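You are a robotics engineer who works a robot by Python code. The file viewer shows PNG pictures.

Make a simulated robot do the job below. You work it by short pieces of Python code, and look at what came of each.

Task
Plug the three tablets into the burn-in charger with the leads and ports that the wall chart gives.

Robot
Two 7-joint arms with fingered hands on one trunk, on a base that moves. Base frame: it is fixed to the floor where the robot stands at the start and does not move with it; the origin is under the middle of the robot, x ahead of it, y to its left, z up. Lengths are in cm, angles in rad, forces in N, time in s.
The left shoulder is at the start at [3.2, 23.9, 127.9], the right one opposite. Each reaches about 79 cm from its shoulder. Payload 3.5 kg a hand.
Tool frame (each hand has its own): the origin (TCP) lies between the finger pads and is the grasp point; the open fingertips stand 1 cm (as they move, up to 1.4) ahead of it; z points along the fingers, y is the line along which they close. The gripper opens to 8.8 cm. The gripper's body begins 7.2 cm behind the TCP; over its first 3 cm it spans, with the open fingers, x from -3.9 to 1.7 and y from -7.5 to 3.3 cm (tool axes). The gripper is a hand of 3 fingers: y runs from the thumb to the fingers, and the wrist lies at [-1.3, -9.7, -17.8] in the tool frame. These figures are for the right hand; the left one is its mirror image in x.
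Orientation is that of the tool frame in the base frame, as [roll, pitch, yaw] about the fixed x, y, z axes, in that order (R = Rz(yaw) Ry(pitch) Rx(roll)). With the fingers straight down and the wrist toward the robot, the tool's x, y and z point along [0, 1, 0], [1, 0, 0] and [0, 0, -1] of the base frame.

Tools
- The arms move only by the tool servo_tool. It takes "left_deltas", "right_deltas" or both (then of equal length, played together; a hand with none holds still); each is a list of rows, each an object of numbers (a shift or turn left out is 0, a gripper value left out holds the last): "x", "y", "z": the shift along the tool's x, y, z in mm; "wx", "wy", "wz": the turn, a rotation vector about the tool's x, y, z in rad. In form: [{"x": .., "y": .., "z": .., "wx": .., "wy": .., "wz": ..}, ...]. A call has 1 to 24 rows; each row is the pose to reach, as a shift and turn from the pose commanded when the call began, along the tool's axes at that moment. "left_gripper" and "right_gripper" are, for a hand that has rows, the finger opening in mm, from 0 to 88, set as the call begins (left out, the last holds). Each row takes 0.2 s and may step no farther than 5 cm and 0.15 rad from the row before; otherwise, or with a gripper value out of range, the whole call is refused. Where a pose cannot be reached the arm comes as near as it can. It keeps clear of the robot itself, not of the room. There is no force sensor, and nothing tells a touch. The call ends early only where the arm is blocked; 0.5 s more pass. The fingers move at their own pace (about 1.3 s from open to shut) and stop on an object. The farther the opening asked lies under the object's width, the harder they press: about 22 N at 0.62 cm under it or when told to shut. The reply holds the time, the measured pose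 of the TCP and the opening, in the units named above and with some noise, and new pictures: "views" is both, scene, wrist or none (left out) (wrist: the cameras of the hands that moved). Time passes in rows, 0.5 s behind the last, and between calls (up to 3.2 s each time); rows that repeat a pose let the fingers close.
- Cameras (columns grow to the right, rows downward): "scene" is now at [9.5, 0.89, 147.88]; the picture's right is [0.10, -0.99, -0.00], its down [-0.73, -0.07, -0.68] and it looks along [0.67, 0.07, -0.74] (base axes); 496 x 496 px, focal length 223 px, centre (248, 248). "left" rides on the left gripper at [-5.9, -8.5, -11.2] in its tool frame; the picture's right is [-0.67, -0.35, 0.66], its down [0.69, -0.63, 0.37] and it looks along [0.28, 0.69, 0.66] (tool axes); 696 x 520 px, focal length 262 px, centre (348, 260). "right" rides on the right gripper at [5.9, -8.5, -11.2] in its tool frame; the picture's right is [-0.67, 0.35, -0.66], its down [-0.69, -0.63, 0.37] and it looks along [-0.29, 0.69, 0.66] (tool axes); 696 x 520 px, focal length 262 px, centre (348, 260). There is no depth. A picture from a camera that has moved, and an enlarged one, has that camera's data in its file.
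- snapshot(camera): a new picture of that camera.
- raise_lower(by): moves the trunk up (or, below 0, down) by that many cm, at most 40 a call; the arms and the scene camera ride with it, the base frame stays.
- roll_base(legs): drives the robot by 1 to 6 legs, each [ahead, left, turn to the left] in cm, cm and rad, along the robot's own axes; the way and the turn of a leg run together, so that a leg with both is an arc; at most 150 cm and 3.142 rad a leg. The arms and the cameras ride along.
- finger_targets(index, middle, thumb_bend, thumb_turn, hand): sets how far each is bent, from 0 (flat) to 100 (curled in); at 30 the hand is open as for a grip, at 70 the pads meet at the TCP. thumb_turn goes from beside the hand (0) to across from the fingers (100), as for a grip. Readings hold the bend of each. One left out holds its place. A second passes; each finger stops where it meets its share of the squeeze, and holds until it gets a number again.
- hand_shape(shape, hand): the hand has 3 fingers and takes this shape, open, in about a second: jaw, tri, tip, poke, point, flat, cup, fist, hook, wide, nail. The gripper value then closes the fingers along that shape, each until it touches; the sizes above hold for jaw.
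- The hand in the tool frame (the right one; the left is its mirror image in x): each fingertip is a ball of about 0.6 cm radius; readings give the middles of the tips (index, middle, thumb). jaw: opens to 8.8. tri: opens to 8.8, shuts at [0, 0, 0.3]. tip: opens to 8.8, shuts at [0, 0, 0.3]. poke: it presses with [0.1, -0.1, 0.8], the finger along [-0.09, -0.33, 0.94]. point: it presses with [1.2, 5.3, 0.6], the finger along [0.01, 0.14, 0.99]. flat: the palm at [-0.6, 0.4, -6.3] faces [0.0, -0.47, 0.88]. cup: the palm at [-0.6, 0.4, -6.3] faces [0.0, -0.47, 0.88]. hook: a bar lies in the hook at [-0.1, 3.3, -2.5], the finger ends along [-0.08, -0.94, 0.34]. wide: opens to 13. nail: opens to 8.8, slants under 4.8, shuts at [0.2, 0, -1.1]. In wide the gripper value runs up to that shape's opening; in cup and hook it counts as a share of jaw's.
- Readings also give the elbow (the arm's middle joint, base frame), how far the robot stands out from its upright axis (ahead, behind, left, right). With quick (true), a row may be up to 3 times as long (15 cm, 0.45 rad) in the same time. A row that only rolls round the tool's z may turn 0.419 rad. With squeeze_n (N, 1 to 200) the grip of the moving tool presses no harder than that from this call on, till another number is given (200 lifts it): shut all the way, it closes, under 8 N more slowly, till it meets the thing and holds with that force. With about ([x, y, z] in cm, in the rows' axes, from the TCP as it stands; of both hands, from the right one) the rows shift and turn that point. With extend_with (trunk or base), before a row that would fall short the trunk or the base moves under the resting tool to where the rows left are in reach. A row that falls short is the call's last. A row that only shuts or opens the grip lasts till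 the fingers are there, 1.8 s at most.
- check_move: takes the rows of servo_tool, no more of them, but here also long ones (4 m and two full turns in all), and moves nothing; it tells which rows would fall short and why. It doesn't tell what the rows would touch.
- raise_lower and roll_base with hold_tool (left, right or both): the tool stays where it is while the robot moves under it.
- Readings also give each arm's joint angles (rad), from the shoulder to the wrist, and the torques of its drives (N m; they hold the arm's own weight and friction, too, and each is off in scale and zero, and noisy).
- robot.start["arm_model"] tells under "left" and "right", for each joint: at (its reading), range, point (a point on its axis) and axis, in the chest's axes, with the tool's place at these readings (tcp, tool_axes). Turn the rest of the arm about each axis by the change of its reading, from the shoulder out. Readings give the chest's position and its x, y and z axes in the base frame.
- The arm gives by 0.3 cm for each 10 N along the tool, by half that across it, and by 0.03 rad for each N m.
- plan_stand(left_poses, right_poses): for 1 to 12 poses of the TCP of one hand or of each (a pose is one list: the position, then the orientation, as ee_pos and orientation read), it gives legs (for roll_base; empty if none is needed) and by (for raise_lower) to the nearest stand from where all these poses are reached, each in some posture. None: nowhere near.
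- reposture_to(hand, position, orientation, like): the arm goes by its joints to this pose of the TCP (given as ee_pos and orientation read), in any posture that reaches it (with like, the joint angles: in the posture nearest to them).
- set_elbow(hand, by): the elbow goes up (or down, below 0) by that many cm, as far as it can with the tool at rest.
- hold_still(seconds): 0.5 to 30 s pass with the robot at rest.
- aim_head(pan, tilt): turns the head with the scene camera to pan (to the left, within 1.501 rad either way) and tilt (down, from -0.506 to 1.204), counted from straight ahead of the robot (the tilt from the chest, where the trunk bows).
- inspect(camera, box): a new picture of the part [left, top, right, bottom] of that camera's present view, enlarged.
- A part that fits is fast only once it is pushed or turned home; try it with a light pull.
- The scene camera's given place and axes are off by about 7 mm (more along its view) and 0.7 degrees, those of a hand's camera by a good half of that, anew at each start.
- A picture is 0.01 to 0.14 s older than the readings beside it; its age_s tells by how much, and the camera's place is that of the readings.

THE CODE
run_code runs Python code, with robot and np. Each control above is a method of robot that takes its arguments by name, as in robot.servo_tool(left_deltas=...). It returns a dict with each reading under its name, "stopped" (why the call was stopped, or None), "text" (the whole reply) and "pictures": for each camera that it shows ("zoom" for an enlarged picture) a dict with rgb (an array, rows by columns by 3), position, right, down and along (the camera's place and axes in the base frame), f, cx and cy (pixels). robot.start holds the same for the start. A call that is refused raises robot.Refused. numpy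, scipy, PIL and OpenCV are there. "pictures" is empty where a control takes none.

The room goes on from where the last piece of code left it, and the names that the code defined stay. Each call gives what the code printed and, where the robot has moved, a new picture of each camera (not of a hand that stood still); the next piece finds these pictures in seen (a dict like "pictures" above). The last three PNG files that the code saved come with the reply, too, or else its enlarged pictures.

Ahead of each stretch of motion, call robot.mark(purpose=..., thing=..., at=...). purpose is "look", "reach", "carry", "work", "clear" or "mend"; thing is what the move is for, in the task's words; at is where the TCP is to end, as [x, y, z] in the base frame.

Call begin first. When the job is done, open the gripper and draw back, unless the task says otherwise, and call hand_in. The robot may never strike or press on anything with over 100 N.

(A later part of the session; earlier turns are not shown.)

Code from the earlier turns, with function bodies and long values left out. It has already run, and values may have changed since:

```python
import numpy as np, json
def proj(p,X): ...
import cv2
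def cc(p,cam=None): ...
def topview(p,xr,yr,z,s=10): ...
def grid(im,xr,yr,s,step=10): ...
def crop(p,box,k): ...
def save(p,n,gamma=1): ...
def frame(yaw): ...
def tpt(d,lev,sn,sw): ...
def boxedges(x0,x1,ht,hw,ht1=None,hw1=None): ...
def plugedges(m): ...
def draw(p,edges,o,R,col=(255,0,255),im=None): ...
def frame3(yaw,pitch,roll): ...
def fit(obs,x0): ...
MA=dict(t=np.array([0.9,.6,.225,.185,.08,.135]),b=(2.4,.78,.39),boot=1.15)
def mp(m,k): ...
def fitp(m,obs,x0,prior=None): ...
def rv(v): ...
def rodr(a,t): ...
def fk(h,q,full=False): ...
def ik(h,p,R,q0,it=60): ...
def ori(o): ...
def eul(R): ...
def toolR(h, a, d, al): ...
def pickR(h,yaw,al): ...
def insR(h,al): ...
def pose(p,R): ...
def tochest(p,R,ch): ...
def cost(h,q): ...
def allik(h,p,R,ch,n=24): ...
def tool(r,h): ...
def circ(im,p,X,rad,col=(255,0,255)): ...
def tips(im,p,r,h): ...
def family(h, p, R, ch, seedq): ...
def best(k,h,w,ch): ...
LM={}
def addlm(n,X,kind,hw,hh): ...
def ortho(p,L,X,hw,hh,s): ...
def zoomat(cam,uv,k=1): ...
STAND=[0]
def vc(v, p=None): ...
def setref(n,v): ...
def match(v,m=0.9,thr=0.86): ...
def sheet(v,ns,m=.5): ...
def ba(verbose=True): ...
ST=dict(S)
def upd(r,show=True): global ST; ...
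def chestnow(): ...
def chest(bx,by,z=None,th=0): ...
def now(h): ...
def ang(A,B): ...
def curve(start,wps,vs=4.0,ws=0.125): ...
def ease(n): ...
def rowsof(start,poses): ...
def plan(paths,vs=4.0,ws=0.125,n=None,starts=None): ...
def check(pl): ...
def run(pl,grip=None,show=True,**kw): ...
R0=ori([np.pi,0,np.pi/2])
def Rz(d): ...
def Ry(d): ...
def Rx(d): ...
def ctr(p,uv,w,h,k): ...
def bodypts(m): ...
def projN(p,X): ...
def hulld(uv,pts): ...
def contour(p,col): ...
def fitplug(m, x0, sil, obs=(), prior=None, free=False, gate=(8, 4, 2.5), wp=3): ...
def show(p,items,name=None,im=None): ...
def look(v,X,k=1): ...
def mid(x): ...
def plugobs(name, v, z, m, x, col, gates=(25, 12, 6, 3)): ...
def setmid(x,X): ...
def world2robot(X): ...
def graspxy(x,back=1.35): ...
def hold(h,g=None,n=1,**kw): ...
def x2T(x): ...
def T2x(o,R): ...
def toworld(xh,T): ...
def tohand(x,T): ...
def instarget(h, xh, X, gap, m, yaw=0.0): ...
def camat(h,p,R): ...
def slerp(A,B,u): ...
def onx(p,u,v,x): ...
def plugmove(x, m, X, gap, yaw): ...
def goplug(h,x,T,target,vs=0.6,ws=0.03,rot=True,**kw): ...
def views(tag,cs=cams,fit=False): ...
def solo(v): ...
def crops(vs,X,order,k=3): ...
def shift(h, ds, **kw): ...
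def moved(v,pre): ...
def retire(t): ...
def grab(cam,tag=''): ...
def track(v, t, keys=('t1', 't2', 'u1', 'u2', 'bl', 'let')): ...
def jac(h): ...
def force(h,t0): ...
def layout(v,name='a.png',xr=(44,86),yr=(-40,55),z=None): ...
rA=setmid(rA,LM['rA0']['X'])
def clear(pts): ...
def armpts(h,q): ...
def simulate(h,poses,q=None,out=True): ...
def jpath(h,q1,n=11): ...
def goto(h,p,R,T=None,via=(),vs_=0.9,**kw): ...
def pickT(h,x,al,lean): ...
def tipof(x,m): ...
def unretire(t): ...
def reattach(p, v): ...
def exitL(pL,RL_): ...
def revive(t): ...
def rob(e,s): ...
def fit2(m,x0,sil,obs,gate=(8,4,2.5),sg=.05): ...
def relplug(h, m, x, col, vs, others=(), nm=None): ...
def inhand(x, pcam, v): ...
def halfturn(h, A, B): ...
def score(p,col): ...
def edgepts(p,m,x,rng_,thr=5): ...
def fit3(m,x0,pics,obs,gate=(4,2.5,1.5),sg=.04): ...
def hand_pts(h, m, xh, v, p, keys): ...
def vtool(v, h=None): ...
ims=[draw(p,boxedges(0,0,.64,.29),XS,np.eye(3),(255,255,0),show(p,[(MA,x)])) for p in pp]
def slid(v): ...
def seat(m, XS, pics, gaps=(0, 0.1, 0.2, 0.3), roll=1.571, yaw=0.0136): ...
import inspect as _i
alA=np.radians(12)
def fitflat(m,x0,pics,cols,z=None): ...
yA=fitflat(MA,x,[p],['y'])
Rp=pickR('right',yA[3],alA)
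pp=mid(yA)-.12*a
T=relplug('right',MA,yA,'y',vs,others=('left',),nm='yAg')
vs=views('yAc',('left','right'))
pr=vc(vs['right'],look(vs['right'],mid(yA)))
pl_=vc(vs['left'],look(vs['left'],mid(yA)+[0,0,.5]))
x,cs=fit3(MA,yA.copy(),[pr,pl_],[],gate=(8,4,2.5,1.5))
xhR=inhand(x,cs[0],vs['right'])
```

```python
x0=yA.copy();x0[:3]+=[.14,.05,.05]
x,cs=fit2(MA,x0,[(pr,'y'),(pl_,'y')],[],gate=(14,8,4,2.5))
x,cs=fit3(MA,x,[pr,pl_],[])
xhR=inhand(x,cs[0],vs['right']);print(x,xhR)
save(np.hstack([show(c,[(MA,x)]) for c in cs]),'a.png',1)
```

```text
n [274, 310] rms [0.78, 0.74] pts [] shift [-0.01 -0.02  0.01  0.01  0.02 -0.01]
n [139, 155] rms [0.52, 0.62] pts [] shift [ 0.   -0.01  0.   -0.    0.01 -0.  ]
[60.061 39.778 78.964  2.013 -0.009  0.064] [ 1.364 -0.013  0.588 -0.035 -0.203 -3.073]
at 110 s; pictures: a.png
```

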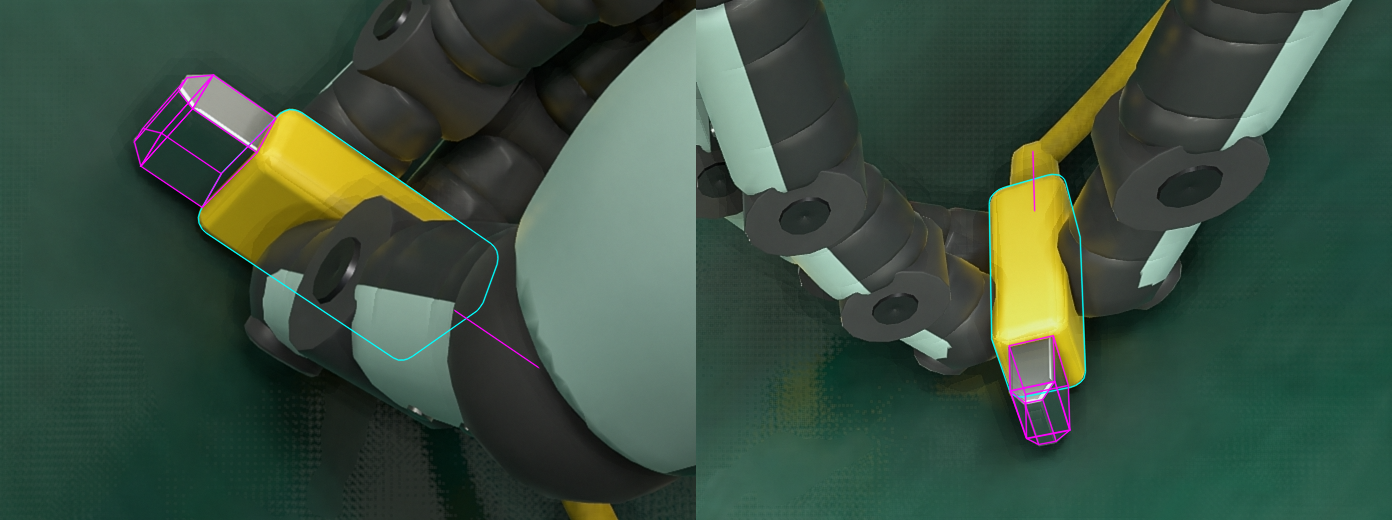

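```python
print(ST['stands out'],ST['robot x, y, heading'],ST['chest position'])
X3=np.array(LM['p3']['X']);X4=np.array(LM['p4']['X']);print(X3,X4)
P3,R3=instarget('right',xhR,X3,1.3,MA,0.0136);print(P3,R3)
P4,R4=instarget('right',xhR,X4,-.9,MA,0.0136)
ar=np.array([np.cos(rA[3]),np.sin(rA[3]),0]);Rr_=pickR('right',rA[3],alA);pr_=mid(rA)-.12*ar;pr_[2]=79.35
c0=chestnow()
for dy in (-17,-20,-23,-26):
    ch=(c0[0]+[0,dy,0],c0[1]);print('dy',dy)
    for nm,(p_,R_),sd in [('p3',(P3+[2.2,0,0],R3),[1,.4,0,1,2,-1.8,2.3]),('p4',(P4,R4),[1,.4,0,1,2,-1.8,2.3]),('rA',(pr_,Rr_),[1.06,0.72,-1.06,1.4,2.7,-2.4,-0.84])]:
        for c,q,pts in family('right',p_,R_,ch,sd): print('  ',nm,round(c,2),q.round(2),pts[3].round(0),round(clear(pts),1))
```

```text
[49.9, 26.3, 59.8, 30.7] [17.3, 17.55, -0.001] [20.64, 17.76, 109.9]
[ 78.377 -25.88   82.679] [ 78.444 -30.284  82.67 ]
[ 74.727 -26.228  82.735] [[ 0.982 -0.034  0.188]
 [-0.19  -0.062  0.98 ]
 [-0.021 -0.997 -0.068]]
dy -17
   p3 0.02 [ 1.12  1.14 -1.2   1.11  2.84 -1.25  1.89] [ 46. -45. 104.] 15.6
   p3 0.19 [ 1.    1.09 -0.94  1.1   2.67 -1.34  2.01] [ 45. -45. 101.] 15.6
   p3 0.44 [ 0.86  0.96 -0.56  1.09  2.43 -1.53  2.18] [ 44. -44.  97.] 15.6
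   p3 0.63 [ 0.79  0.81 -0.24  1.09  2.23 -1.75  2.32] [ 44. -42.  94.] 14.4
   p3 0.59 [ 0.77  0.67  0.01  1.09  2.1  -1.95  2.42] [ 44. -39.  92.] 12.6
   p3 0.52 [ 0.78  0.57  0.18  1.09  2.01 -2.11  2.48] [ 45. -37.  90.] 11.6
   p4 0.03 [ 1.06  1.11 -1.05  0.95  2.84 -1.44  1.9 ] [ 45. -45. 103.] 15.6
   p4 0.09 [ 1.02  1.09 -0.95  0.95  2.77 -1.48  1.94] [ 45. -45. 102.] 15.6
   p4 0.35 [ 0.89  0.98 -0.56  0.94  2.52 -1.64  2.1 ] [ 45. -44.  98.] 15.6
   p4 0.56 [ 0.83  0.85 -0.22  0.93  2.3  -1.84  2.24] [ 44. -42.  95.] 15.4
   p4 0.67 [ 0.81  0.72  0.04  0.93  2.15 -2.03  2.33] [ 45. -40.  93.] 13.7
   p4 0.6 [ 0.83  0.63  0.22  0.93  2.04 -2.17  2.4 ] [ 45. -38.  92.] 12.8
   rA 0.25 [ 1.43  0.69 -1.4   1.53  2.62 -1.85 -0.99] [ 55. -32. 104.] 18.4
   rA 0.29 [ 1.28  0.64 -1.17  1.53  2.58 -2.07 -0.81] [ 53. -32. 100.] 18.4
   rA 0.28 [ 1.17  0.58 -1.    1.53  2.58 -2.28 -0.65] [ 52. -32.  97.] 17.7
   rA 0.25 [ 1.1   0.53 -0.88  1.52  2.61 -2.45 -0.52] [ 51. -31.  95.] 16.1
   rA 0.21 [ 1.06  0.49 -0.81  1.52  2.65 -2.57 -0.42] [ 50. -30.  93.] 15.2
   rA 0.18 [ 1.04  0.47 -0.78  1.52  2.69 -2.65 -0.36] [ 50. -30.  93.] 14.7
dy -20
   p3 0.02 [ 1.18  1.14 -1.3   1.18  2.84 -1.13  1.88] [ 47. -48. 105.] 15.6
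   p3 0.26 [ 1.01  1.07 -0.94  1.18  2.6  -1.26  2.06] [ 45. -48. 101.] 15.6
   p3 0.5 [ 0.86  0.94 -0.57  1.17  2.36 -1.47  2.23] [ 44. -46.  97.] 15.6
   p3 0.63 [ 0.78  0.78 -0.25  1.17  2.18 -1.7   2.37] [ 44. -44.  93.] 13.9
   p3 0.54 [ 0.76  0.64 -0.02  1.16  2.05 -1.9   2.46] [ 44. -41.  91.] 12.0
   p3 0.48 [ 0.77  0.53  0.16  1.16  1.97 -2.07  2.52] [ 45. -39.  89.] 10.9
   p4 0.02 [ 1.1   1.13 -1.15  1.06  2.84 -1.31  1.89] [ 46. -48. 103.] 15.6
   p4 0.16 [ 1.01  1.09 -0.94  1.05  2.7  -1.38  1.99] [ 45. -48. 101.] 15.6
   p4 0.41 [ 0.87  0.97 -0.56  1.05  2.46 -1.56  2.15] [ 44. -47.  98.] 15.6
   p4 0.61 [ 0.8   0.82 -0.23  1.04  2.25 -1.78  2.29] [ 44. -45.  94.] 14.7
   p4 0.61 [ 0.79  0.69  0.02  1.04  2.11 -1.98  2.39] [ 44. -42.  92.] 12.9
   p4 0.55 [ 0.8   0.59  0.19  1.04  2.02 -2.13  2.46] [ 45. -40.  91.] 11.9
   rA 0.25 [ 1.45  0.6  -1.41  1.48  2.62 -1.84 -0.97] [ 55. -33. 104.] 18.4
   rA 0.3 [ 1.3   0.56 -1.18  1.47  2.56 -2.06 -0.79] [ 54. -33. 100.] 18.4
   rA 0.31 [ 1.2   0.5  -1.01  1.47  2.56 -2.26 -0.64] [ 53. -32.  97.] 17.6
   rA 0.28 [ 1.13  0.45 -0.9   1.47  2.58 -2.43 -0.51] [ 52. -31.  95.] 16.0
   rA 0.25 [ 1.09  0.41 -0.83  1.46  2.61 -2.55 -0.41] [ 51. -31.  93.] 15.1
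   rA 0.22 [ 1.07  0.39 -0.79  1.46  2.64 -2.63 -0.35] [ 51. -30.  93.] 14.6
dy -23
   p3 0.08 [ 1.2   1.11 -1.31  1.25  2.78 -1.05  1.92] [ 47. -50. 105.] 15.6
   p3 0.34 [ 1.01  1.05 -0.95  1.24  2.53 -1.19  2.11] [ 46. -50. 101.] 15.6
   p3 0.57 [ 0.86  0.91 -0.58  1.23  2.3  -1.41  2.29] [ 45. -49.  96.] 15.6
   p3 0.58 [ 0.78  0.75 -0.28  1.23  2.12 -1.65  2.42] [ 44. -46.  92.] 13.4
   p3 0.5 [ 0.76  0.6  -0.05  1.23  2.   -1.86  2.5 ] [ 44. -43.  90.] 11.5
   p3 0.44 [ 0.76  0.48  0.13  1.23  1.92 -2.03  2.56] [ 44. -40.  89.] 10.4
   p4 0.02 [ 1.16  1.14 -1.25  1.15  2.84 -1.19  1.88] [ 46. -51. 104.] 15.6
   p4 0.23 [ 1.01  1.08 -0.94  1.14  2.63 -1.3   2.03] [ 45. -51. 101.] 15.6
   p4 0.47 [ 0.86  0.95 -0.56  1.13  2.39 -1.5   2.21] [ 44. -50.  97.] 15.6
   p4 0.66 [ 0.79  0.79 -0.25  1.13  2.2  -1.72  2.34] [ 44. -47.  93.] 14.1
   p4 0.56 [ 0.77  0.65 -0.01  1.13  2.07 -1.93  2.44] [ 44. -44.  91.] 12.3
   p4 0.5 [ 0.78  0.55  0.17  1.13  1.98 -2.09  2.5 ] [ 45. -42.  90.] 11.2
   rA 0.24 [ 1.48  0.51 -1.41  1.41  2.62 -1.83 -0.95] [ 56. -33. 103.] 18.4
   rA 0.31 [ 1.33  0.47 -1.19  1.4   2.55 -2.05 -0.77] [ 54. -33.  99.] 18.4
   rA 0.33 [ 1.23  0.42 -1.02  1.4   2.53 -2.25 -0.63] [ 53. -32.  96.] 17.5
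   rA 0.32 [ 1.16  0.37 -0.91  1.4   2.54 -2.41 -0.51] [ 52. -32.  95.] 16.0
   rA 0.29 [ 1.12  0.33 -0.83  1.39  2.57 -2.53 -0.41] [ 51. -31.  93.] 15.1
   rA 0.25 [ 1.09  0.3  -0.79  1.39  2.6  -2.62 -0.35] [ 51. -31.  93.] 14.5
dy -26
   p3 0.15 [ 1.22  1.08 -1.31  1.3   2.71 -0.98  1.98] [ 48. -52. 104.] 15.6
   p3 0.41 [ 1.03  1.01 -0.96  1.29  2.45 -1.13  2.17] [ 46. -52. 100.] 15.6
   p3 0.63 [ 0.87  0.87 -0.6   1.28  2.23 -1.36  2.34] [ 45. -51.  96.] 15.6
   p3 0.54 [ 0.79  0.71 -0.3   1.28  2.06 -1.6   2.46] [ 44. -48.  92.] 13.0
   p3 0.46 [ 0.76  0.56 -0.08  1.27  1.95 -1.81  2.54] [ 44. -45.  89.] 11.1
   p3 0.41 [ 0.76  0.44  0.09  1.27  1.87 -1.99  2.6 ] [ 44. -42.  88.] 9.9
   p4 0.05 [ 1.2   1.12 -1.31  1.22  2.81 -1.09  1.9 ] [ 47. -53. 105.] 15.6
   p4 0.3 [ 1.01  1.06 -0.95  1.21  2.56 -1.23  2.09] [ 46. -53. 101.] 15.6
   p4 0.54 [ 0.86  0.92 -0.57  1.2   2.33 -1.44  2.26] [ 45. -52.  96.] 15.6
   p4 0.61 [ 0.78  0.76 -0.27  1.2   2.15 -1.67  2.39] [ 44. -49.  93.] 13.6
   p4 0.52 [ 0.76  0.62 -0.03  1.19  2.02 -1.88  2.48] [ 44. -47.  90.] 11.7
   p4 0.46 [ 0.77  0.5   0.14  1.2   1.94 -2.05  2.54] [ 45. -44.  89.] 10.6
   rA 0.24 [ 1.5   0.42 -1.41  1.32  2.62 -1.83 -0.94] [ 56. -33. 103.] 18.4
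   rA 0.32 [ 1.36  0.38 -1.19  1.32  2.54 -2.04 -0.77] [ 55. -33.  99.] 18.4
   rA 0.35 [ 1.26  0.33 -1.02  1.32  2.51 -2.24 -0.62] [ 53. -33.  97.] 17.5
   rA 0.35 [ 1.19  0.28 -0.91  1.31  2.51 -2.39 -0.52] [ 52. -32.  95.] 16.1
   rA 0.34 [ 1.15  0.24 -0.83  1.31  2.52 -2.52 -0.42] [ 52. -31.  94.] 15.1
   rA 0.26 [ 1.13  0.22 -0.78  1.31  2.55 -2.6  -0.36] [ 51. -31.  93.] 14.6
at 110 s; pictures: none, as the robot has not moved
```

```python
p0,R0r=now('right')
Rc=pickR('right',1.0,np.radians(10))
wR=[(p0+[0,-.2,2.5],R0r),([59,31,87],slerp(R0r,Rc,.35)),([58,19,91],Rc)]
RLv=Rz(-45)@Ry(-12)@R0
wL=[([62,41,92],RLv)]
pl=plan({'right':wR,'left':wL},vs=2.6,ws=.1);print(len(pl[1]['right']))
_=simulate('right',pl[1]['right']);_=simulate('left',pl[1]['left'])
def handpts(h,p,R):
    s=1 if h=='right' else -1
    L=np.array([[0,0,0],[0,-2,-6],[0,-3,-10],[5.9*s,-8.5,-11.2],[-1.3*s,-9.7,-17.8],[-1.3*s,-13,-24]]);return p+L@R.T
from scipy.spatial.distance import cdist
print([round(cdist(handpts('right',*a_),handpts('left',*b_)).min(),1) for a_,b_ in zip(pl[1]['right'],pl[1]['left'])])
c=camat('left',np.array([62,21,92.]),RLv);print(proj(c,X3),proj(c,X4))
r=check(pl)
```

```text
12
  [ 1.31  0.07 -1.19  1.51  0.95 -1.53  1.76] [52.  1. 96.] clear 17.4 err 0.000
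  [ 1.32  0.08 -1.16  1.56  0.99 -1.64  1.84] [52.  1. 96.] clear 18.4 err 0.000
  [ 1.32  0.1  -1.13  1.66  1.05 -1.82  2.02] [53.  0. 96.] clear 18.4 err 0.000
  [ 1.3   0.13 -1.1   1.77  1.12 -2.    2.18] [53. -1. 96.] clear 18.1 err 0.000
  [ 1.28  0.16 -1.08  1.86  1.21 -2.2   2.36] [53. -2. 96.] clear 17.8 err 0.000
  [ 1.27  0.18 -1.05  1.92  1.33 -2.4   2.57] [53. -2. 96.] clear 17.6 err 0.000
  [ 1.28  0.2  -1.04  1.98  1.52 -2.62  2.83] [53. -3. 96.] clear 18.1 err 0.000
  [ 2.53  0.25 -2.07  2.02  1.59 -1.09  2.98] [ 48.   6. 130.] clear 29.0 err 0.003
  [ 2.91  0.   -2.33  2.05  1.69 -0.57  2.98] [ 38.  13. 133.] clear 29.6 err 0.000
  [ 2.94  0.01 -2.35  2.08  1.79 -0.58  2.98] [ 38.  13. 134.] clear 30.0 err 0.000
  [ 2.94  0.02 -2.36  2.1   1.86 -0.6   2.98] [ 38.  13. 134.] clear 30.2 err 0.000
  [ 2.95  0.02 -2.36  2.1   1.9  -0.61  2.98] [ 37.  13. 134.] clear 30.3 err 0.000
  [ 2.95  0.02 -2.36  2.1   1.9  -0.61  2.98] [ 37.  13. 134.] clear 30.3 err 0.000
  [ 1.43  1.96 -1.52  2.16  1.71 -0.61  0.39] [ 29.  70. 119.] clear 30.6 err 0.000
  [ 1.44  1.95 -1.51  2.18  1.7  -0.59  0.38] [ 29.  70. 119.] clear 30.5 err 0.000
  [ 1.44  1.94 -1.51  2.2   1.68 -0.57  0.37] [ 29.  70. 119.] clear 30.4 err 0.000
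  [ 1.44  1.92 -1.51  2.22  1.67 -0.55  0.36] [ 30.  70. 119.] clear 30.3 err 0.000
  [ 1.44  1.91 -1.5   2.24  1.65 -0.53  0.35] [ 30.  70. 119.] clear 30.2 err 0.000
  [ 1.45  1.89 -1.5   2.26  1.63 -0.51  0.34] [ 31.  70. 119.] clear 30.0 err 0.000
  [ 1.45  1.87 -1.5   2.27  1.61 -0.49  0.34] [ 31.  70. 118.] clear 29.9 err 0.000
  [ 1.45  1.85 -1.49  2.29  1.59 -0.47  0.33] [ 32.  70. 118.] clear 29.8 err 0.000
  [ 1.45  1.82 -1.49  2.3   1.57 -0.45  0.33] [ 32.  70. 118.] clear 29.6 err 0.000
  [ 1.45  1.8  -1.48  2.31  1.55 -0.43  0.32] [ 33.  70. 118.] clear 29.5 err 0.000
  [ 1.45  1.78 -1.48  2.31  1.53 -0.42  0.32] [ 34.  70. 118.] clear 29.4 err 0.000
  [ 1.46  1.77 -1.47  2.31  1.53 -0.42  0.32] [ 34.  70. 117.] clear 29.3 err 0.000
  [ 1.46  1.77 -1.47  2.31  1.53 -0.42  0.32] [ 34.  70. 117.] clear 29.3 err 0.000
[np.float64(17.5), np.float64(15.8), np.float64(15.2), np.float64(15.3), np.float64(15.7), np.float64(15.8), np.float64(16.0), np.float64(16.3), np.float64(16.7), np.float64(17.2), np.float64(17.6), np.float64(17.8)]
[414.018  94.049] [419.056  80.218]
12 rows: right hand would fall short: row 9, 10, 11, 12 (row 9: the arm would meet the robot's body; short by 1.0 cm and 0.052 rad; another posture of the arm reaches the last pose; with extend_with the robot looks for a place from which the rows are in reach)
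left fingertips at the last pose, as now bent (base frame): [[62.7, 39.6, 92.0], [63.7, 40.6, 92.0], [60.9, 42.1, 91.4]]
right fingertips at the last pose, as now bent (base frame): [[58.9, 19.2, 90.8], [58.3, 17.9, 90.6], [57.5, 19.5, 90.8]]
at 110 s; pictures: scene
```

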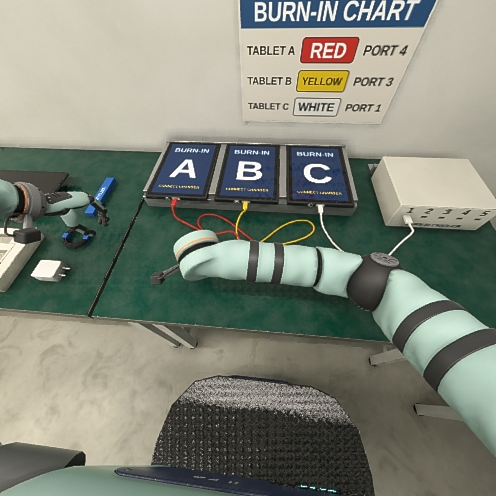

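```python
for u,pe in ((.2,[59,19,90]),(.3,[59,19,90]),(.3,[59,14,90])):
    wR=[(p0+[0,-.2,2.5],R0r),([59.7,31,86.5],slerp(R0r,R3,u*.35)),(pe,slerp(R0r,R3,u))]
    pl=plan({'right':wR,'left':wL},vs=2.6,ws=.1);print(u,pe,len(pl[1]['right']),wR[-1][1].round(2).T.tolist())
    res=simulate('right',pl[1]['right'],out=False);print(res[-1][0].round(2),res[-1][1].round(),min(r[2] for r in res),max(r[3] for r in res))
    print([float(round(cdist(handpts('right',*a_),handpts('left',*b_)).min(),1)) for a_,b_ in zip(pl[1]['right'],pl[1]['left'])])
    r=check(pl)
```

```text
0.2 [59, 19, 90] 10 [[-0.0, 0.9, 0.44], [0.96, 0.12, -0.24], [-0.27, 0.42, -0.87]]
[ 1.12  0.66 -0.84  2.19  1.47 -1.82  2.15] [ 51. -17.  97.] 17.459561457159424 2.948727541231781e-05
[17.4, 16.0, 16.3, 17.4, 18.8, 19.6, 20.3, 21.3, 21.9, 22.3]
10 rows: every row is in reach
left fingertips at the last pose, as now bent (base frame): [[62.7, 39.6, 92.0], [63.7, 40.6, 92.0], [60.9, 42.1, 91.4]]
right fingertips at the last pose, as now bent (base frame): [[59.6, 19.7, 89.8], [59.7, 18.5, 89.2], [58.3, 19.1, 90.0]]
0.3 [59, 19, 90] 10 [[0.2, 0.84, 0.5], [0.93, -0.0, -0.37], [-0.31, 0.54, -0.78]]
[ 1.08  0.66 -0.78  2.17  1.53 -1.82  2.29] [ 50. -18.  96.] 17.459561457159424 3.1505431741015495e-05
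[17.4, 15.9, 16.3, 17.4, 18.8, 19.6, 20.3, 21.3, 21.9, 22.3]
10 rows: every row is in reach
left fingertips at the last pose, as now bent (base frame): [[62.7, 39.6, 92.0], [63.7, 40.6, 92.0], [60.9, 42.1, 91.4]]
right fingertips at the last pose, as now bent (base frame): [[59.7, 19.7, 89.8], [59.5, 18.5, 89.1], [58.3, 19.2, 90.2]]
0.3 [59, 14, 90] 12 [[0.2, 0.84, 0.5], [0.93, -0.0, -0.37], [-0.31, 0.54, -0.78]]
[ 0.99  0.81 -0.7   2.24  1.58 -1.75  2.19] [ 48. -22.  97.] 17.43671390926859 3.576950759901858e-05
[17.5, 16.2, 16.6, 17.8, 19.4, 21.0, 22.1, 23.3, 24.6, 25.9, 26.8, 27.2]
12 rows: every row is in reach
left fingertips at the last pose, as now bent (base frame): [[62.7, 39.6, 92.0], [63.7, 40.6, 92.0], [60.9, 42.1, 91.4]]
right fingertips at the last pose, as now bent (base frame): [[59.7, 14.7, 89.8], [59.5, 13.5, 89.1], [58.3, 14.2, 90.2]]
at 110 s; pictures: scene
```

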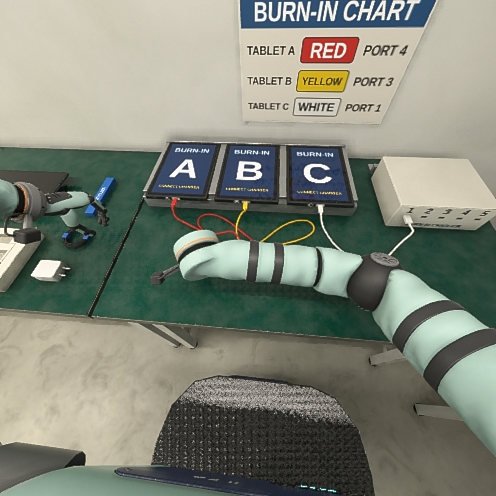

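```python
u=.38
wR=[(p0+[0,-.2,2.5],R0r),([60,31,87],slerp(R0r,R3,u*.35)),([60.5,18,92],slerp(R0r,R3,u))]
pl=plan({'right':wR,'left':wL},vs=2.6,ws=.1)
res=simulate('right',pl[1]['right'],out=False);print(res[-1][0].round(2),res[-1][1].round(),min(r[2] for r in res),max(r[3] for r in res))
r=check(pl)
if 'every row' in r['text']:
    robot.mark(purpose='carry',thing='yellow lead, big plug to port 3',at=[float(a_) for a_ in P3])
    r=run(pl)
```

```text
[ 1.08  0.69 -0.7   2.13  1.65 -1.81  2.38] [ 50. -19.  97.] 17.455202155681178 2.35322566110963e-05
11 rows: every row is in reach
left fingertips at the last pose, as now bent (base frame): [[62.7, 39.6, 92.0], [63.7, 40.6, 92.0], [60.9, 42.1, 91.4]]
right fingertips at the last pose, as now bent (base frame): [[61.2, 18.6, 91.8], [60.8, 17.5, 91.0], [59.9, 18.3, 92.3]]
t 112.2 stopped None
left [61.91, 41.05, 92.04] [2.934, 0.002, 0.789] gap 1.76 q [1.546, 1.778, -1.576, 2.32, 1.515, -0.401, 0.325] elb [33.62, 69.44, 118.26]
right [60.47, 17.93, 91.99] [-2.549, -0.552, 1.142] gap 0.21 q [1.093, 0.702, -0.716, 2.135, 1.651, -1.805, 2.389] elb [50.27, -18.85, 97.27]
at 112 s; pictures: scene, right, left
```

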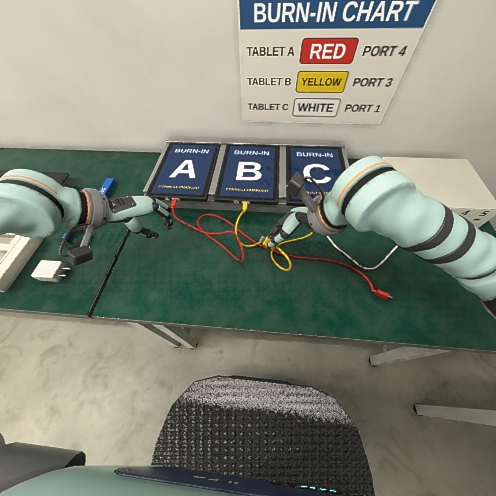

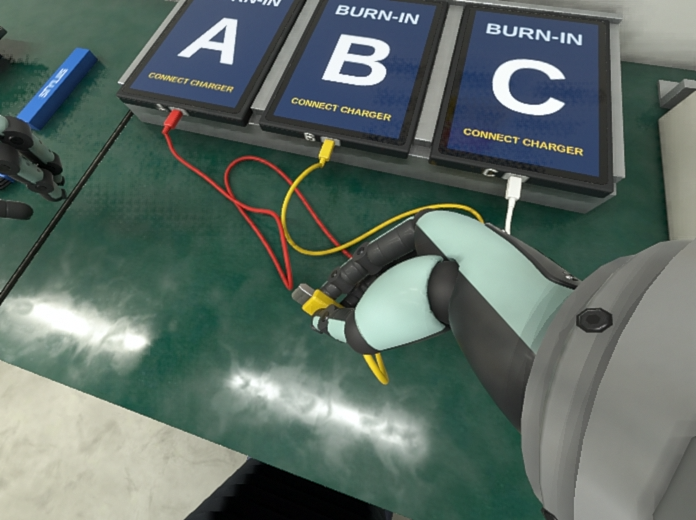

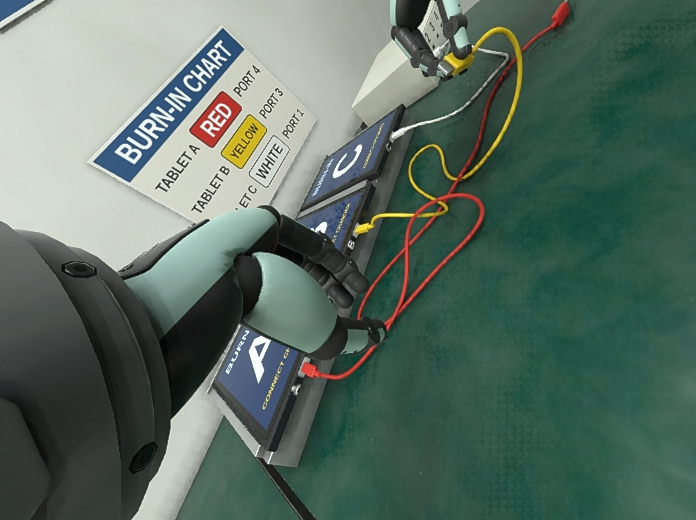

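```python
robot.mark(purpose='carry',thing='yellow lead, big plug to port 3',at=[float(a_) for a_ in P3])
r=upd(robot.roll_base(legs=[[0,-20,0]]));print(ST['robot x, y, heading'],ST['chest position']);STAND[0]+=1
```

```text
t 114.2 stopped None
left [62.11, 20.95, 92.01] [2.938, 0.001, 0.794] gap 1.76 q [1.546, 1.777, -1.576, 2.318, 1.517, -0.401, 0.325] elb [33.55, 49.28, 117.89]
right [60.59, -2.28, 92.08] [-2.546, -0.553, 1.14] gap 0.32 q [1.093, 0.702, -0.714, 2.133, 1.653, -1.805, 2.389] elb [50.3, -39.22, 97.35]
[17.34, -2.01, 0.002] [20.58, -2.69, 109.99]
at 114 s; pictures: scene, right, left
```

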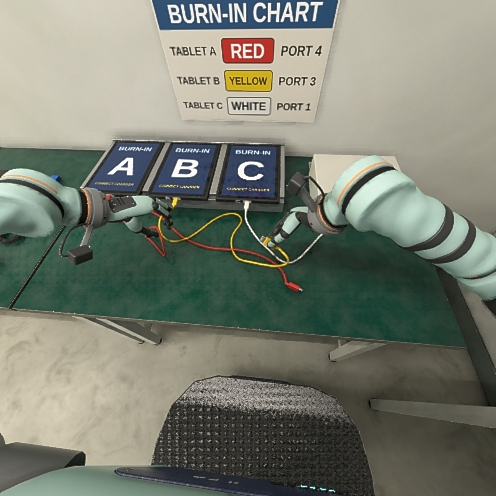

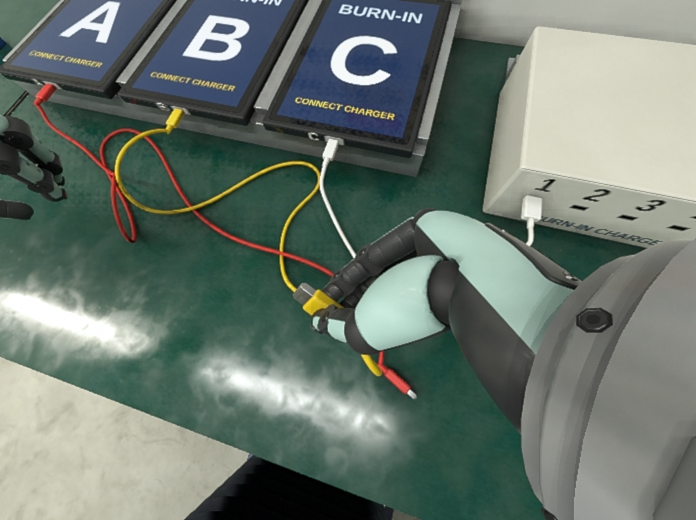

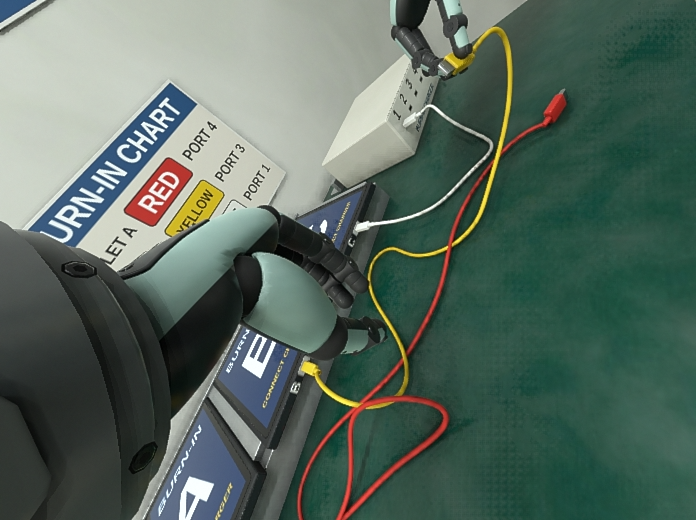

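```python
vs=views('st3')
for c,v in vs.items(): print(c,v['d'].round(3),list(v['obs']))
for h in ('left','right'): print(h,vtool(vs[h])[0]-now(h)[0])
T=vtool(vs['right']);x=toworld(xhR,T)
pr=vc(vs['right'],look(vs['right'],mid(x)));pl_=vc(vs['left'],look(vs['left'],mid(x)))
x2,cs=fit2(MA,x,[(pr,'y'),(pl_,'y')],[],gate=(8,4,2.5))
x2,cs=fit3(MA,x2,[pr,pl_],[])
print(xhR,inhand(x2,cs[0],vs['right']))
save(np.hstack([show(c,[(MA,x2)]) for c in cs]),'a.png',1)
```

```text
matches {'scene': 19, 'left': 15, 'right': 20}
scene [ 0.016  0.013  0.006 -0.    -0.    -0.   ] ['nAbr', 'nAt1', 'nAt2', 'nAu1', 'nAu2', 'nBlet', 'nBbl', 'nBbr', 'nBt1', 'nBt2', 'nBu1', 'nBu2', 'nClet', 'nCbl', 'nCbr', 'nCt1', 'nCt2', 'nCu1', 'nCu2']
left [ 0.066 -0.023  0.052  0.001  0.001 -0.001] ['d1', 'p2', 'd2', 'p3', 'd3', 'p4', 'ct1', 'nAu1', 'nAu2', 'nBlet', 'nBbl', 'nBt1', 'nBu1', 'nClet', 'nCt2']
right [-0.026  0.102  0.135  0.001 -0.002 -0.001] ['d1', 'p2', 'd2', 'p3', 'd3', 'ct2', 'nAt1', 'nAt2', 'nBlet', 'nBbl', 'nBbr', 'nBt1', 'nBt2', 'nClet', 'nCbl', 'nCbr', 'nCt1', 'nCt2', 'nCu1', 'nCu2']
left [-0.077 -0.069 -0.08 ]
right [-0.044  0.03  -0.005]
n [270, 251] rms [0.63, 0.68] pts [] shift [-0.01  0.01  0.    0.01 -0.01 -0.  ]
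n [130, 140] rms [0.63, 0.74] pts [] shift [-0.01  0.   -0.02  0.01 -0.    0.02]
[ 1.364 -0.013  0.588 -0.035 -0.203 -3.073] [ 1.287  0.055  0.613  0.001 -0.204 -3.093]
at 114 s; pictures: a.png
```

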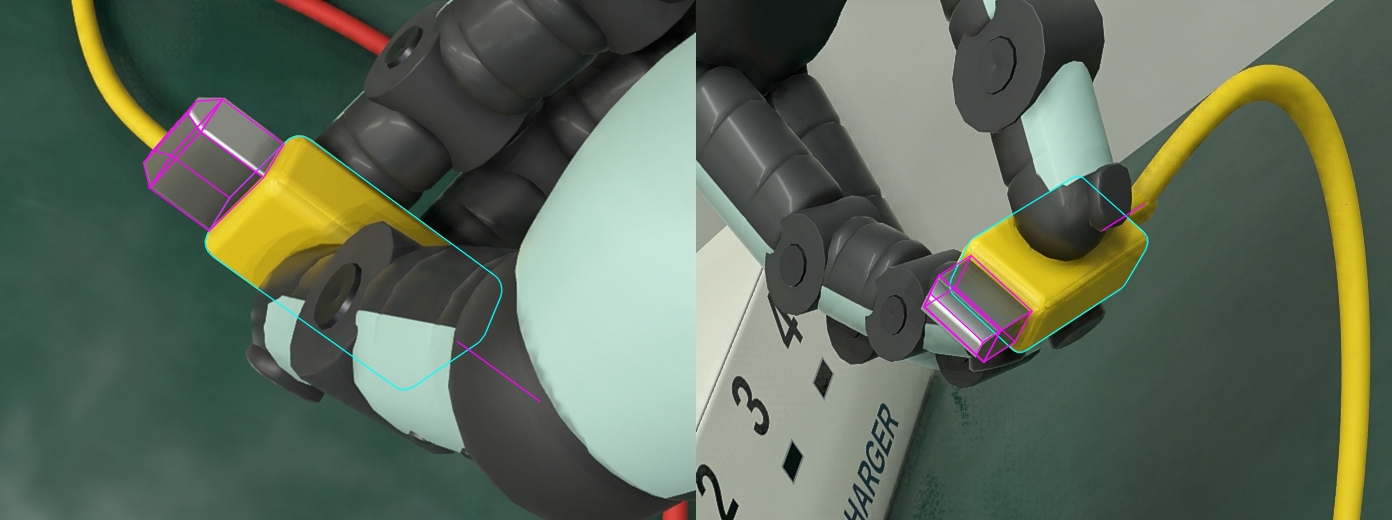

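```python
xhR=inhand(x2,cs[0],vs['right'])
P3,R3=instarget('right',xhR,X3,1.3,MA,0.0136);print(P3)
Rn=T[1]
wR=[([63,-15,91.5],slerp(Rn,R3,.5)),([69,-24.5,86],slerp(Rn,R3,.92)),(P3+[-1.8,0,.25],R3),(P3,R3)]
pl=plan({'right':wR},vs=2.4,ws=.1,starts={'right':T})
res=simulate('right',pl[1]['right']);r=check(pl)
if 'every row' in r['text']:
    robot.mark(purpose='carry',thing='yellow lead, big plug to port 3',at=[float(a_) for a_ in P3])
    r=run(pl)
```

```text
[ 74.798 -26.265  82.75 ]
  [ 1.06  0.72 -0.69  2.13  1.67 -1.78  2.39] [ 50. -40.  97.] clear 18.8 err 0.000
  [ 0.96  0.82 -0.6   2.15  1.74 -1.71  2.42] [ 47. -43.  96.] clear 18.3 err 0.000
  [ 0.85  0.91 -0.49  2.12  1.84 -1.64  2.43] [ 44. -46.  96.] clear 18.3 err 0.000
  [ 0.74  0.98 -0.4   2.07  1.93 -1.58  2.43] [ 42. -49.  96.] clear 18.9 err 0.000
  [ 0.65  1.03 -0.33  1.99  2.03 -1.52  2.43] [ 39. -50.  96.] clear 19.2 err 0.000
  [ 0.58  1.03 -0.29  1.85  2.11 -1.49  2.4 ] [ 38. -50.  95.] clear 18.2 err 0.000
  [ 0.56  1.   -0.28  1.68  2.18 -1.48  2.4 ] [ 38. -50.  95.] clear 16.4 err 0.000
  [ 0.62  0.92 -0.31  1.45  2.22 -1.5   2.34] [ 39. -48.  94.] clear 14.5 err 0.000
  [ 0.71  0.87 -0.34  1.31  2.22 -1.54  2.32] [ 42. -47.  94.] clear 14.3 err 0.000
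  [ 0.71  0.87 -0.34  1.31  2.22 -1.54  2.32] [ 42. -47.  94.] clear 14.3 err 0.000
17 rows: every row is in reach
right fingertips at the last pose, as now bent (base frame): [[75.2, -26.0, 82.1], [73.8, -25.7, 82.1], [74.8, -26.0, 83.5]]
t 118.1 stopped None
left [61.95, 21.06, 91.93] [2.938, 0.003, 0.793] gap 1.76 q [1.548, 1.78, -1.574, 2.32, 1.522, -0.405, 0.323] elb [33.51, 49.45, 117.95]
right [74.7, -26.05, 82.9] [-1.619, -0.013, -0.189] gap 0.32 q [0.7, 0.901, -0.351, 1.337, 2.234, -1.517, 2.318] elb [41.25, -47.36, 93.85]
at 118 s; pictures: scene, right
```

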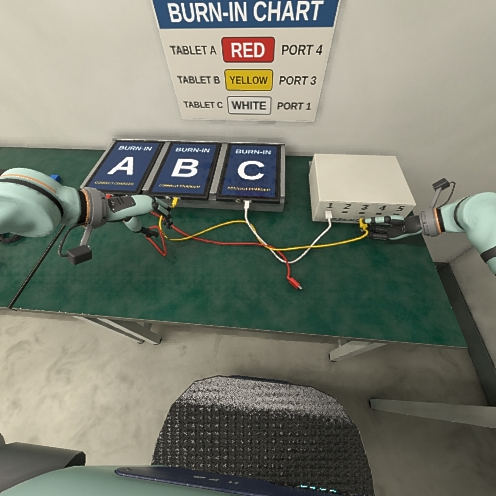

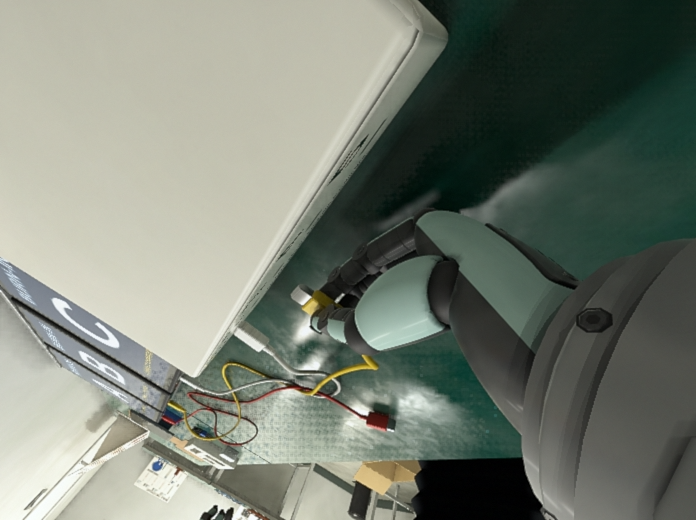

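```python
vs=views('y3a')
for c,v in vs.items(): print(c,v['d'].round(3),list(v['obs']))
T=vtool(vs['right']);x=toworld(xhR,T);print(x,T[0],now('right')[0])
a_=vc(vs['right'],look(vs['right'],mid(x)));b_=vc(vs['left'],look(vs['left'],x[:3]));c_=vc(vs['scene'],look(vs['scene'],x[:3]))
x2,cs=fit2(MA,x,[(a_,'y'),(b_,'y'),(c_,'y')],[],gate=(8,4,2.5))
x2,cs=fit3(MA,x2,[a_,b_,c_],[])
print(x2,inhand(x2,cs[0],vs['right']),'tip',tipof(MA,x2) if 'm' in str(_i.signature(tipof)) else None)
def slot(p,X,im):
    P=np.array([X+[-.0136*sy*.64,sy*.64,sz*.29] for sy,sz in ((1,1),(1,-1),(-1,-1),(-1,1))]);uv=projN(p,P)-.5
    cv2.polylines(im,[(uv*16).astype(np.int32)],True,(0,255,0),1,cv2.LINE_AA,4);return im
def big(p,X,items,XS,w=150,h=120,k=5):
    u,v=proj(p,X);l,t=int(u-w/2),int(v-h/2)
    im=cv2.resize(np.ascontiguousarray(p['rgb'][max(t,0):t+h,max(l,0):l+w]),None,fx=k,fy=k,interpolation=cv2.INTER_CUBIC)
    q=dict(p,rgb=im,f=p['f']*k,cx=(p['cx']-max(l,0))*k,cy=(p['cy']-max(t,0))*k)
    return im,slot(q,XS,show(q,items))
ims=[big(c,x2[:3]+[.6,0,0],[(MA,x2)],X3) for c in cs[1:]]
save(np.vstack([np.hstack([i[0] for i in ims]),np.hstack([i[1] for i in ims])]),'a.png',1)
save(show(cs[0],[(MA,x2)]),'b.png')
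```

```text
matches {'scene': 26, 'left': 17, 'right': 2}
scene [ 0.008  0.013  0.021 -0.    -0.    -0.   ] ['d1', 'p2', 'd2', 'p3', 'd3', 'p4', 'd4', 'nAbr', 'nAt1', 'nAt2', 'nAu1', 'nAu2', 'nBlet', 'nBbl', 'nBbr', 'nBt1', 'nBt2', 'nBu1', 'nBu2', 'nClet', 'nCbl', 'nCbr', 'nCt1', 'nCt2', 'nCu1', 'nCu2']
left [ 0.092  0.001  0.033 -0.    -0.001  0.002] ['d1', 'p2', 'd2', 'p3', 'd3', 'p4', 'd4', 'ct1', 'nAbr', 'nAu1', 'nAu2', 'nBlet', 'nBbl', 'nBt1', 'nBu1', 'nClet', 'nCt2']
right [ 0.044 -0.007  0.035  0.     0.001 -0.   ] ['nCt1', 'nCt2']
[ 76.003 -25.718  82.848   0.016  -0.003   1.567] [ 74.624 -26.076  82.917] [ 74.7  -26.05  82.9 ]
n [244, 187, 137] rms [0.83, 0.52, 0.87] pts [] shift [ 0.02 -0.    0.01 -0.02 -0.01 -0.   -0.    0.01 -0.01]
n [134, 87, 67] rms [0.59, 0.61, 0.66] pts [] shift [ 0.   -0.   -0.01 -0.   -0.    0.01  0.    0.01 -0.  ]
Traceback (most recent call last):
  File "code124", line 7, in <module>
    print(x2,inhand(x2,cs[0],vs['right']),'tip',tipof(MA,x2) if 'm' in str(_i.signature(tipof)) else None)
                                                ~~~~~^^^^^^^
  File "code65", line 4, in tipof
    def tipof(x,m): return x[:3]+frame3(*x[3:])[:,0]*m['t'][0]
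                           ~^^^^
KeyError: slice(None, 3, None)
at 118 s; pictures: 1663_zoom.png, 1664_zoom.png, 1665_zoom.png
```

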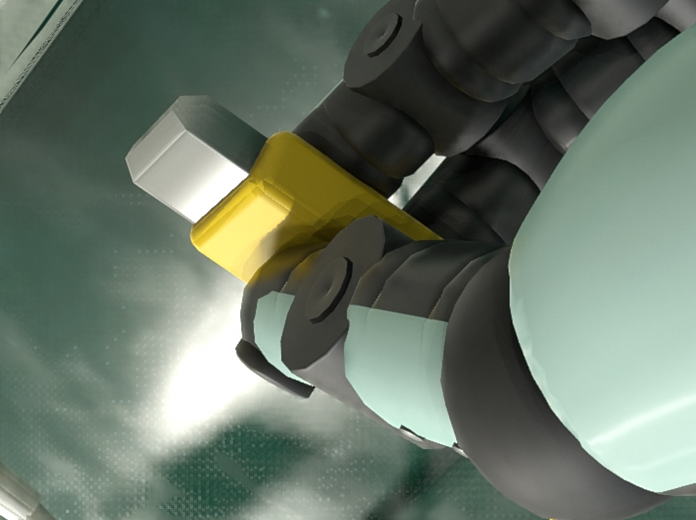

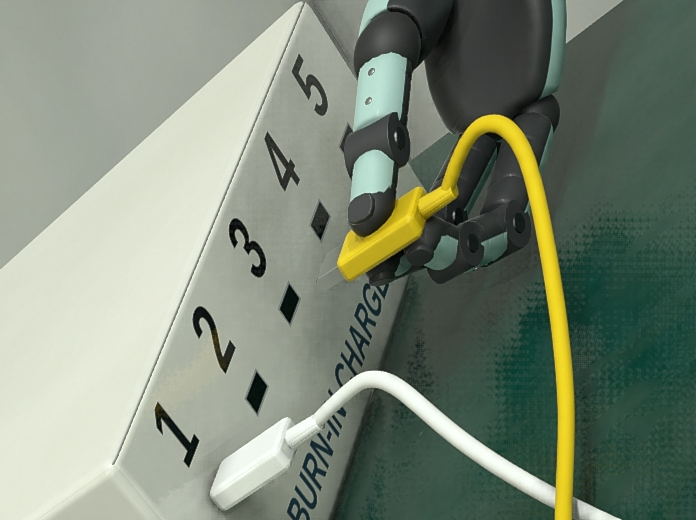

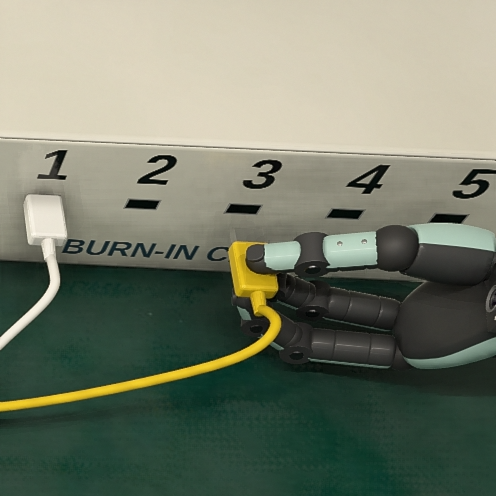

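```python
print(x2,inhand(x2,cs[0],vs['right']),'tip',tipof(x2,MA),'socket',X3)
def slot(p,X,im):
    P=np.array([X+[-.0136*sy*.64,sy*.64,sz*.29] for sy,sz in ((1,1),(1,-1),(-1,-1),(-1,1))]);uv=projN(p,P)-.5
    cv2.polylines(im,[(uv*16).astype(np.int32)],True,(0,255,0),1,cv2.LINE_AA,4);return im
def big(p,X,items,XS,w=160,h=110,k=4):
    u,v=proj(p,X);l,t=max(int(u-w/2),0),max(int(v-h/2),0)
    im=cv2.resize(np.ascontiguousarray(p['rgb'][t:t+h,l:l+w]),None,fx=k,fy=k,interpolation=cv2.INTER_CUBIC)
    q=dict(p,rgb=im,f=p['f']*k,cx=(p['cx']-l)*k,cy=(p['cy']-t)*k)
    return im,slot(q,XS,show(q,items))
def two(cs,x,XS,name='a.png',off=.3):
    ims=[big(c,x[:3]+[off,0,0],[(MA,x)],XS) for c in cs]
    save(np.vstack([np.hstack([i[0] for i in ims]),np.hstack([i[1] for i in ims])]),name,1)
two(cs[1:],x2,X3)
save(show(cs[0],[(MA,x2)]),'b.png')
```

```text
[ 76.05  -25.674  82.876  -0.008  -0.045   1.561] [ 1.325  0.019  0.665 -0.041 -0.178 -3.091] tip [ 76.949 -25.681  82.916] socket [ 78.377 -25.88   82.679]
at 118 s; pictures: a.png, b.png
```

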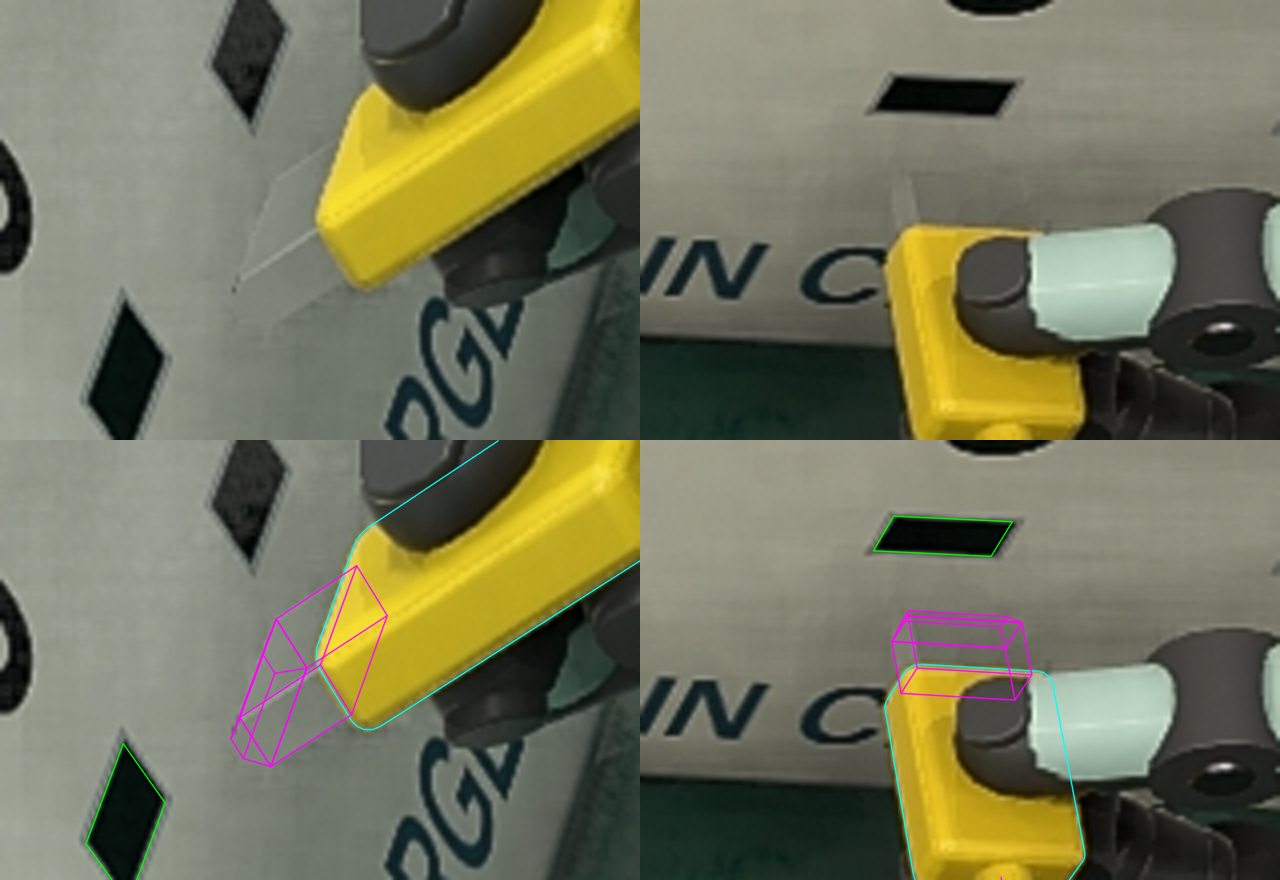

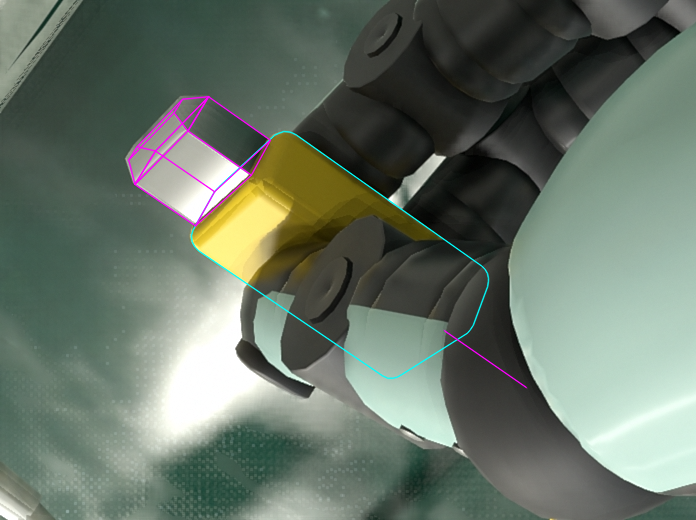

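```python
robot.mark(purpose='carry',thing='yellow lead, big plug to port 3',at=[float(a) for a in P3+[1.1,0,0]])
xprev=x2.copy()
r=goplug('right',x2,T,plugmove(x2,MA,X3,0.2,0.0136))
t0=np.array(ST['right_joint torques'])
def meas(tag,XS,col,x0,order=('right','left','scene')):
    vs=views(tag)
    ps=[vc(vs[c],look(vs[c],mid(x0) if c=='right' else x0[:3])) for c in order]
    x2,cs=fit2(MA,x0,[(p,col) for p in ps],[],gate=(8,4,2.5))
    x2,cs=fit3(MA,x2,ps,[])
    print('plug',x2,'inhand',inhand(x2,cs[0],vs['right']),'tip-socket',tipof(x2,MA)-XS)
    two(cs[1:],x2,XS);save(show(cs[0],[(MA,x2)]),'b.png')
    return vs,x2,cs
xg=np.r_[X3-[1.1,0,0],.0136,0,1.571]
vs,x2,cs=meas('y3b',X3,'y',xg)
```

```text
tcp shift [ 1.239 -0.252 -0.137] turn [0.009 0.045 0.022]
t 118.9 stopped None
left [61.97, 21.05, 91.93] [2.938, 0.003, 0.793] gap 1.76 q [1.548, 1.78, -1.574, 2.321, 1.522, -0.405, 0.323] elb [33.51, 49.45, 117.95]
right [75.87, -26.57, 82.78] [-1.617, 0.03, -0.173] gap 0.32 q [0.775, 0.876, -0.38, 1.211, 2.293, -1.597, 2.311] elb [42.91, -45.99, 94.58]
matches {'scene': 24, 'left': 15, 'right': 0}
n [104, 182, 121] rms [1.14, 0.65, 0.72] pts [] shift [ 0.01 -0.01 -0.02 -0.01 -0.02  0.03  0.01  0.03 -0.01]
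n [65, 90, 67] rms [0.87, 0.63, 0.7] pts [] shift [ 0.01 -0.02 -0.02 -0.02 -0.02  0.04  0.01  0.04 -0.01]
plug [ 77.278 -25.918  82.767   0.018  -0.011   1.572] inhand [ 1.252 -0.185  0.697 -0.046 -0.189 -3.09 ] tip-socket [-0.199 -0.022  0.097]
at 119 s; pictures: scene, right, a.png, b.png
```

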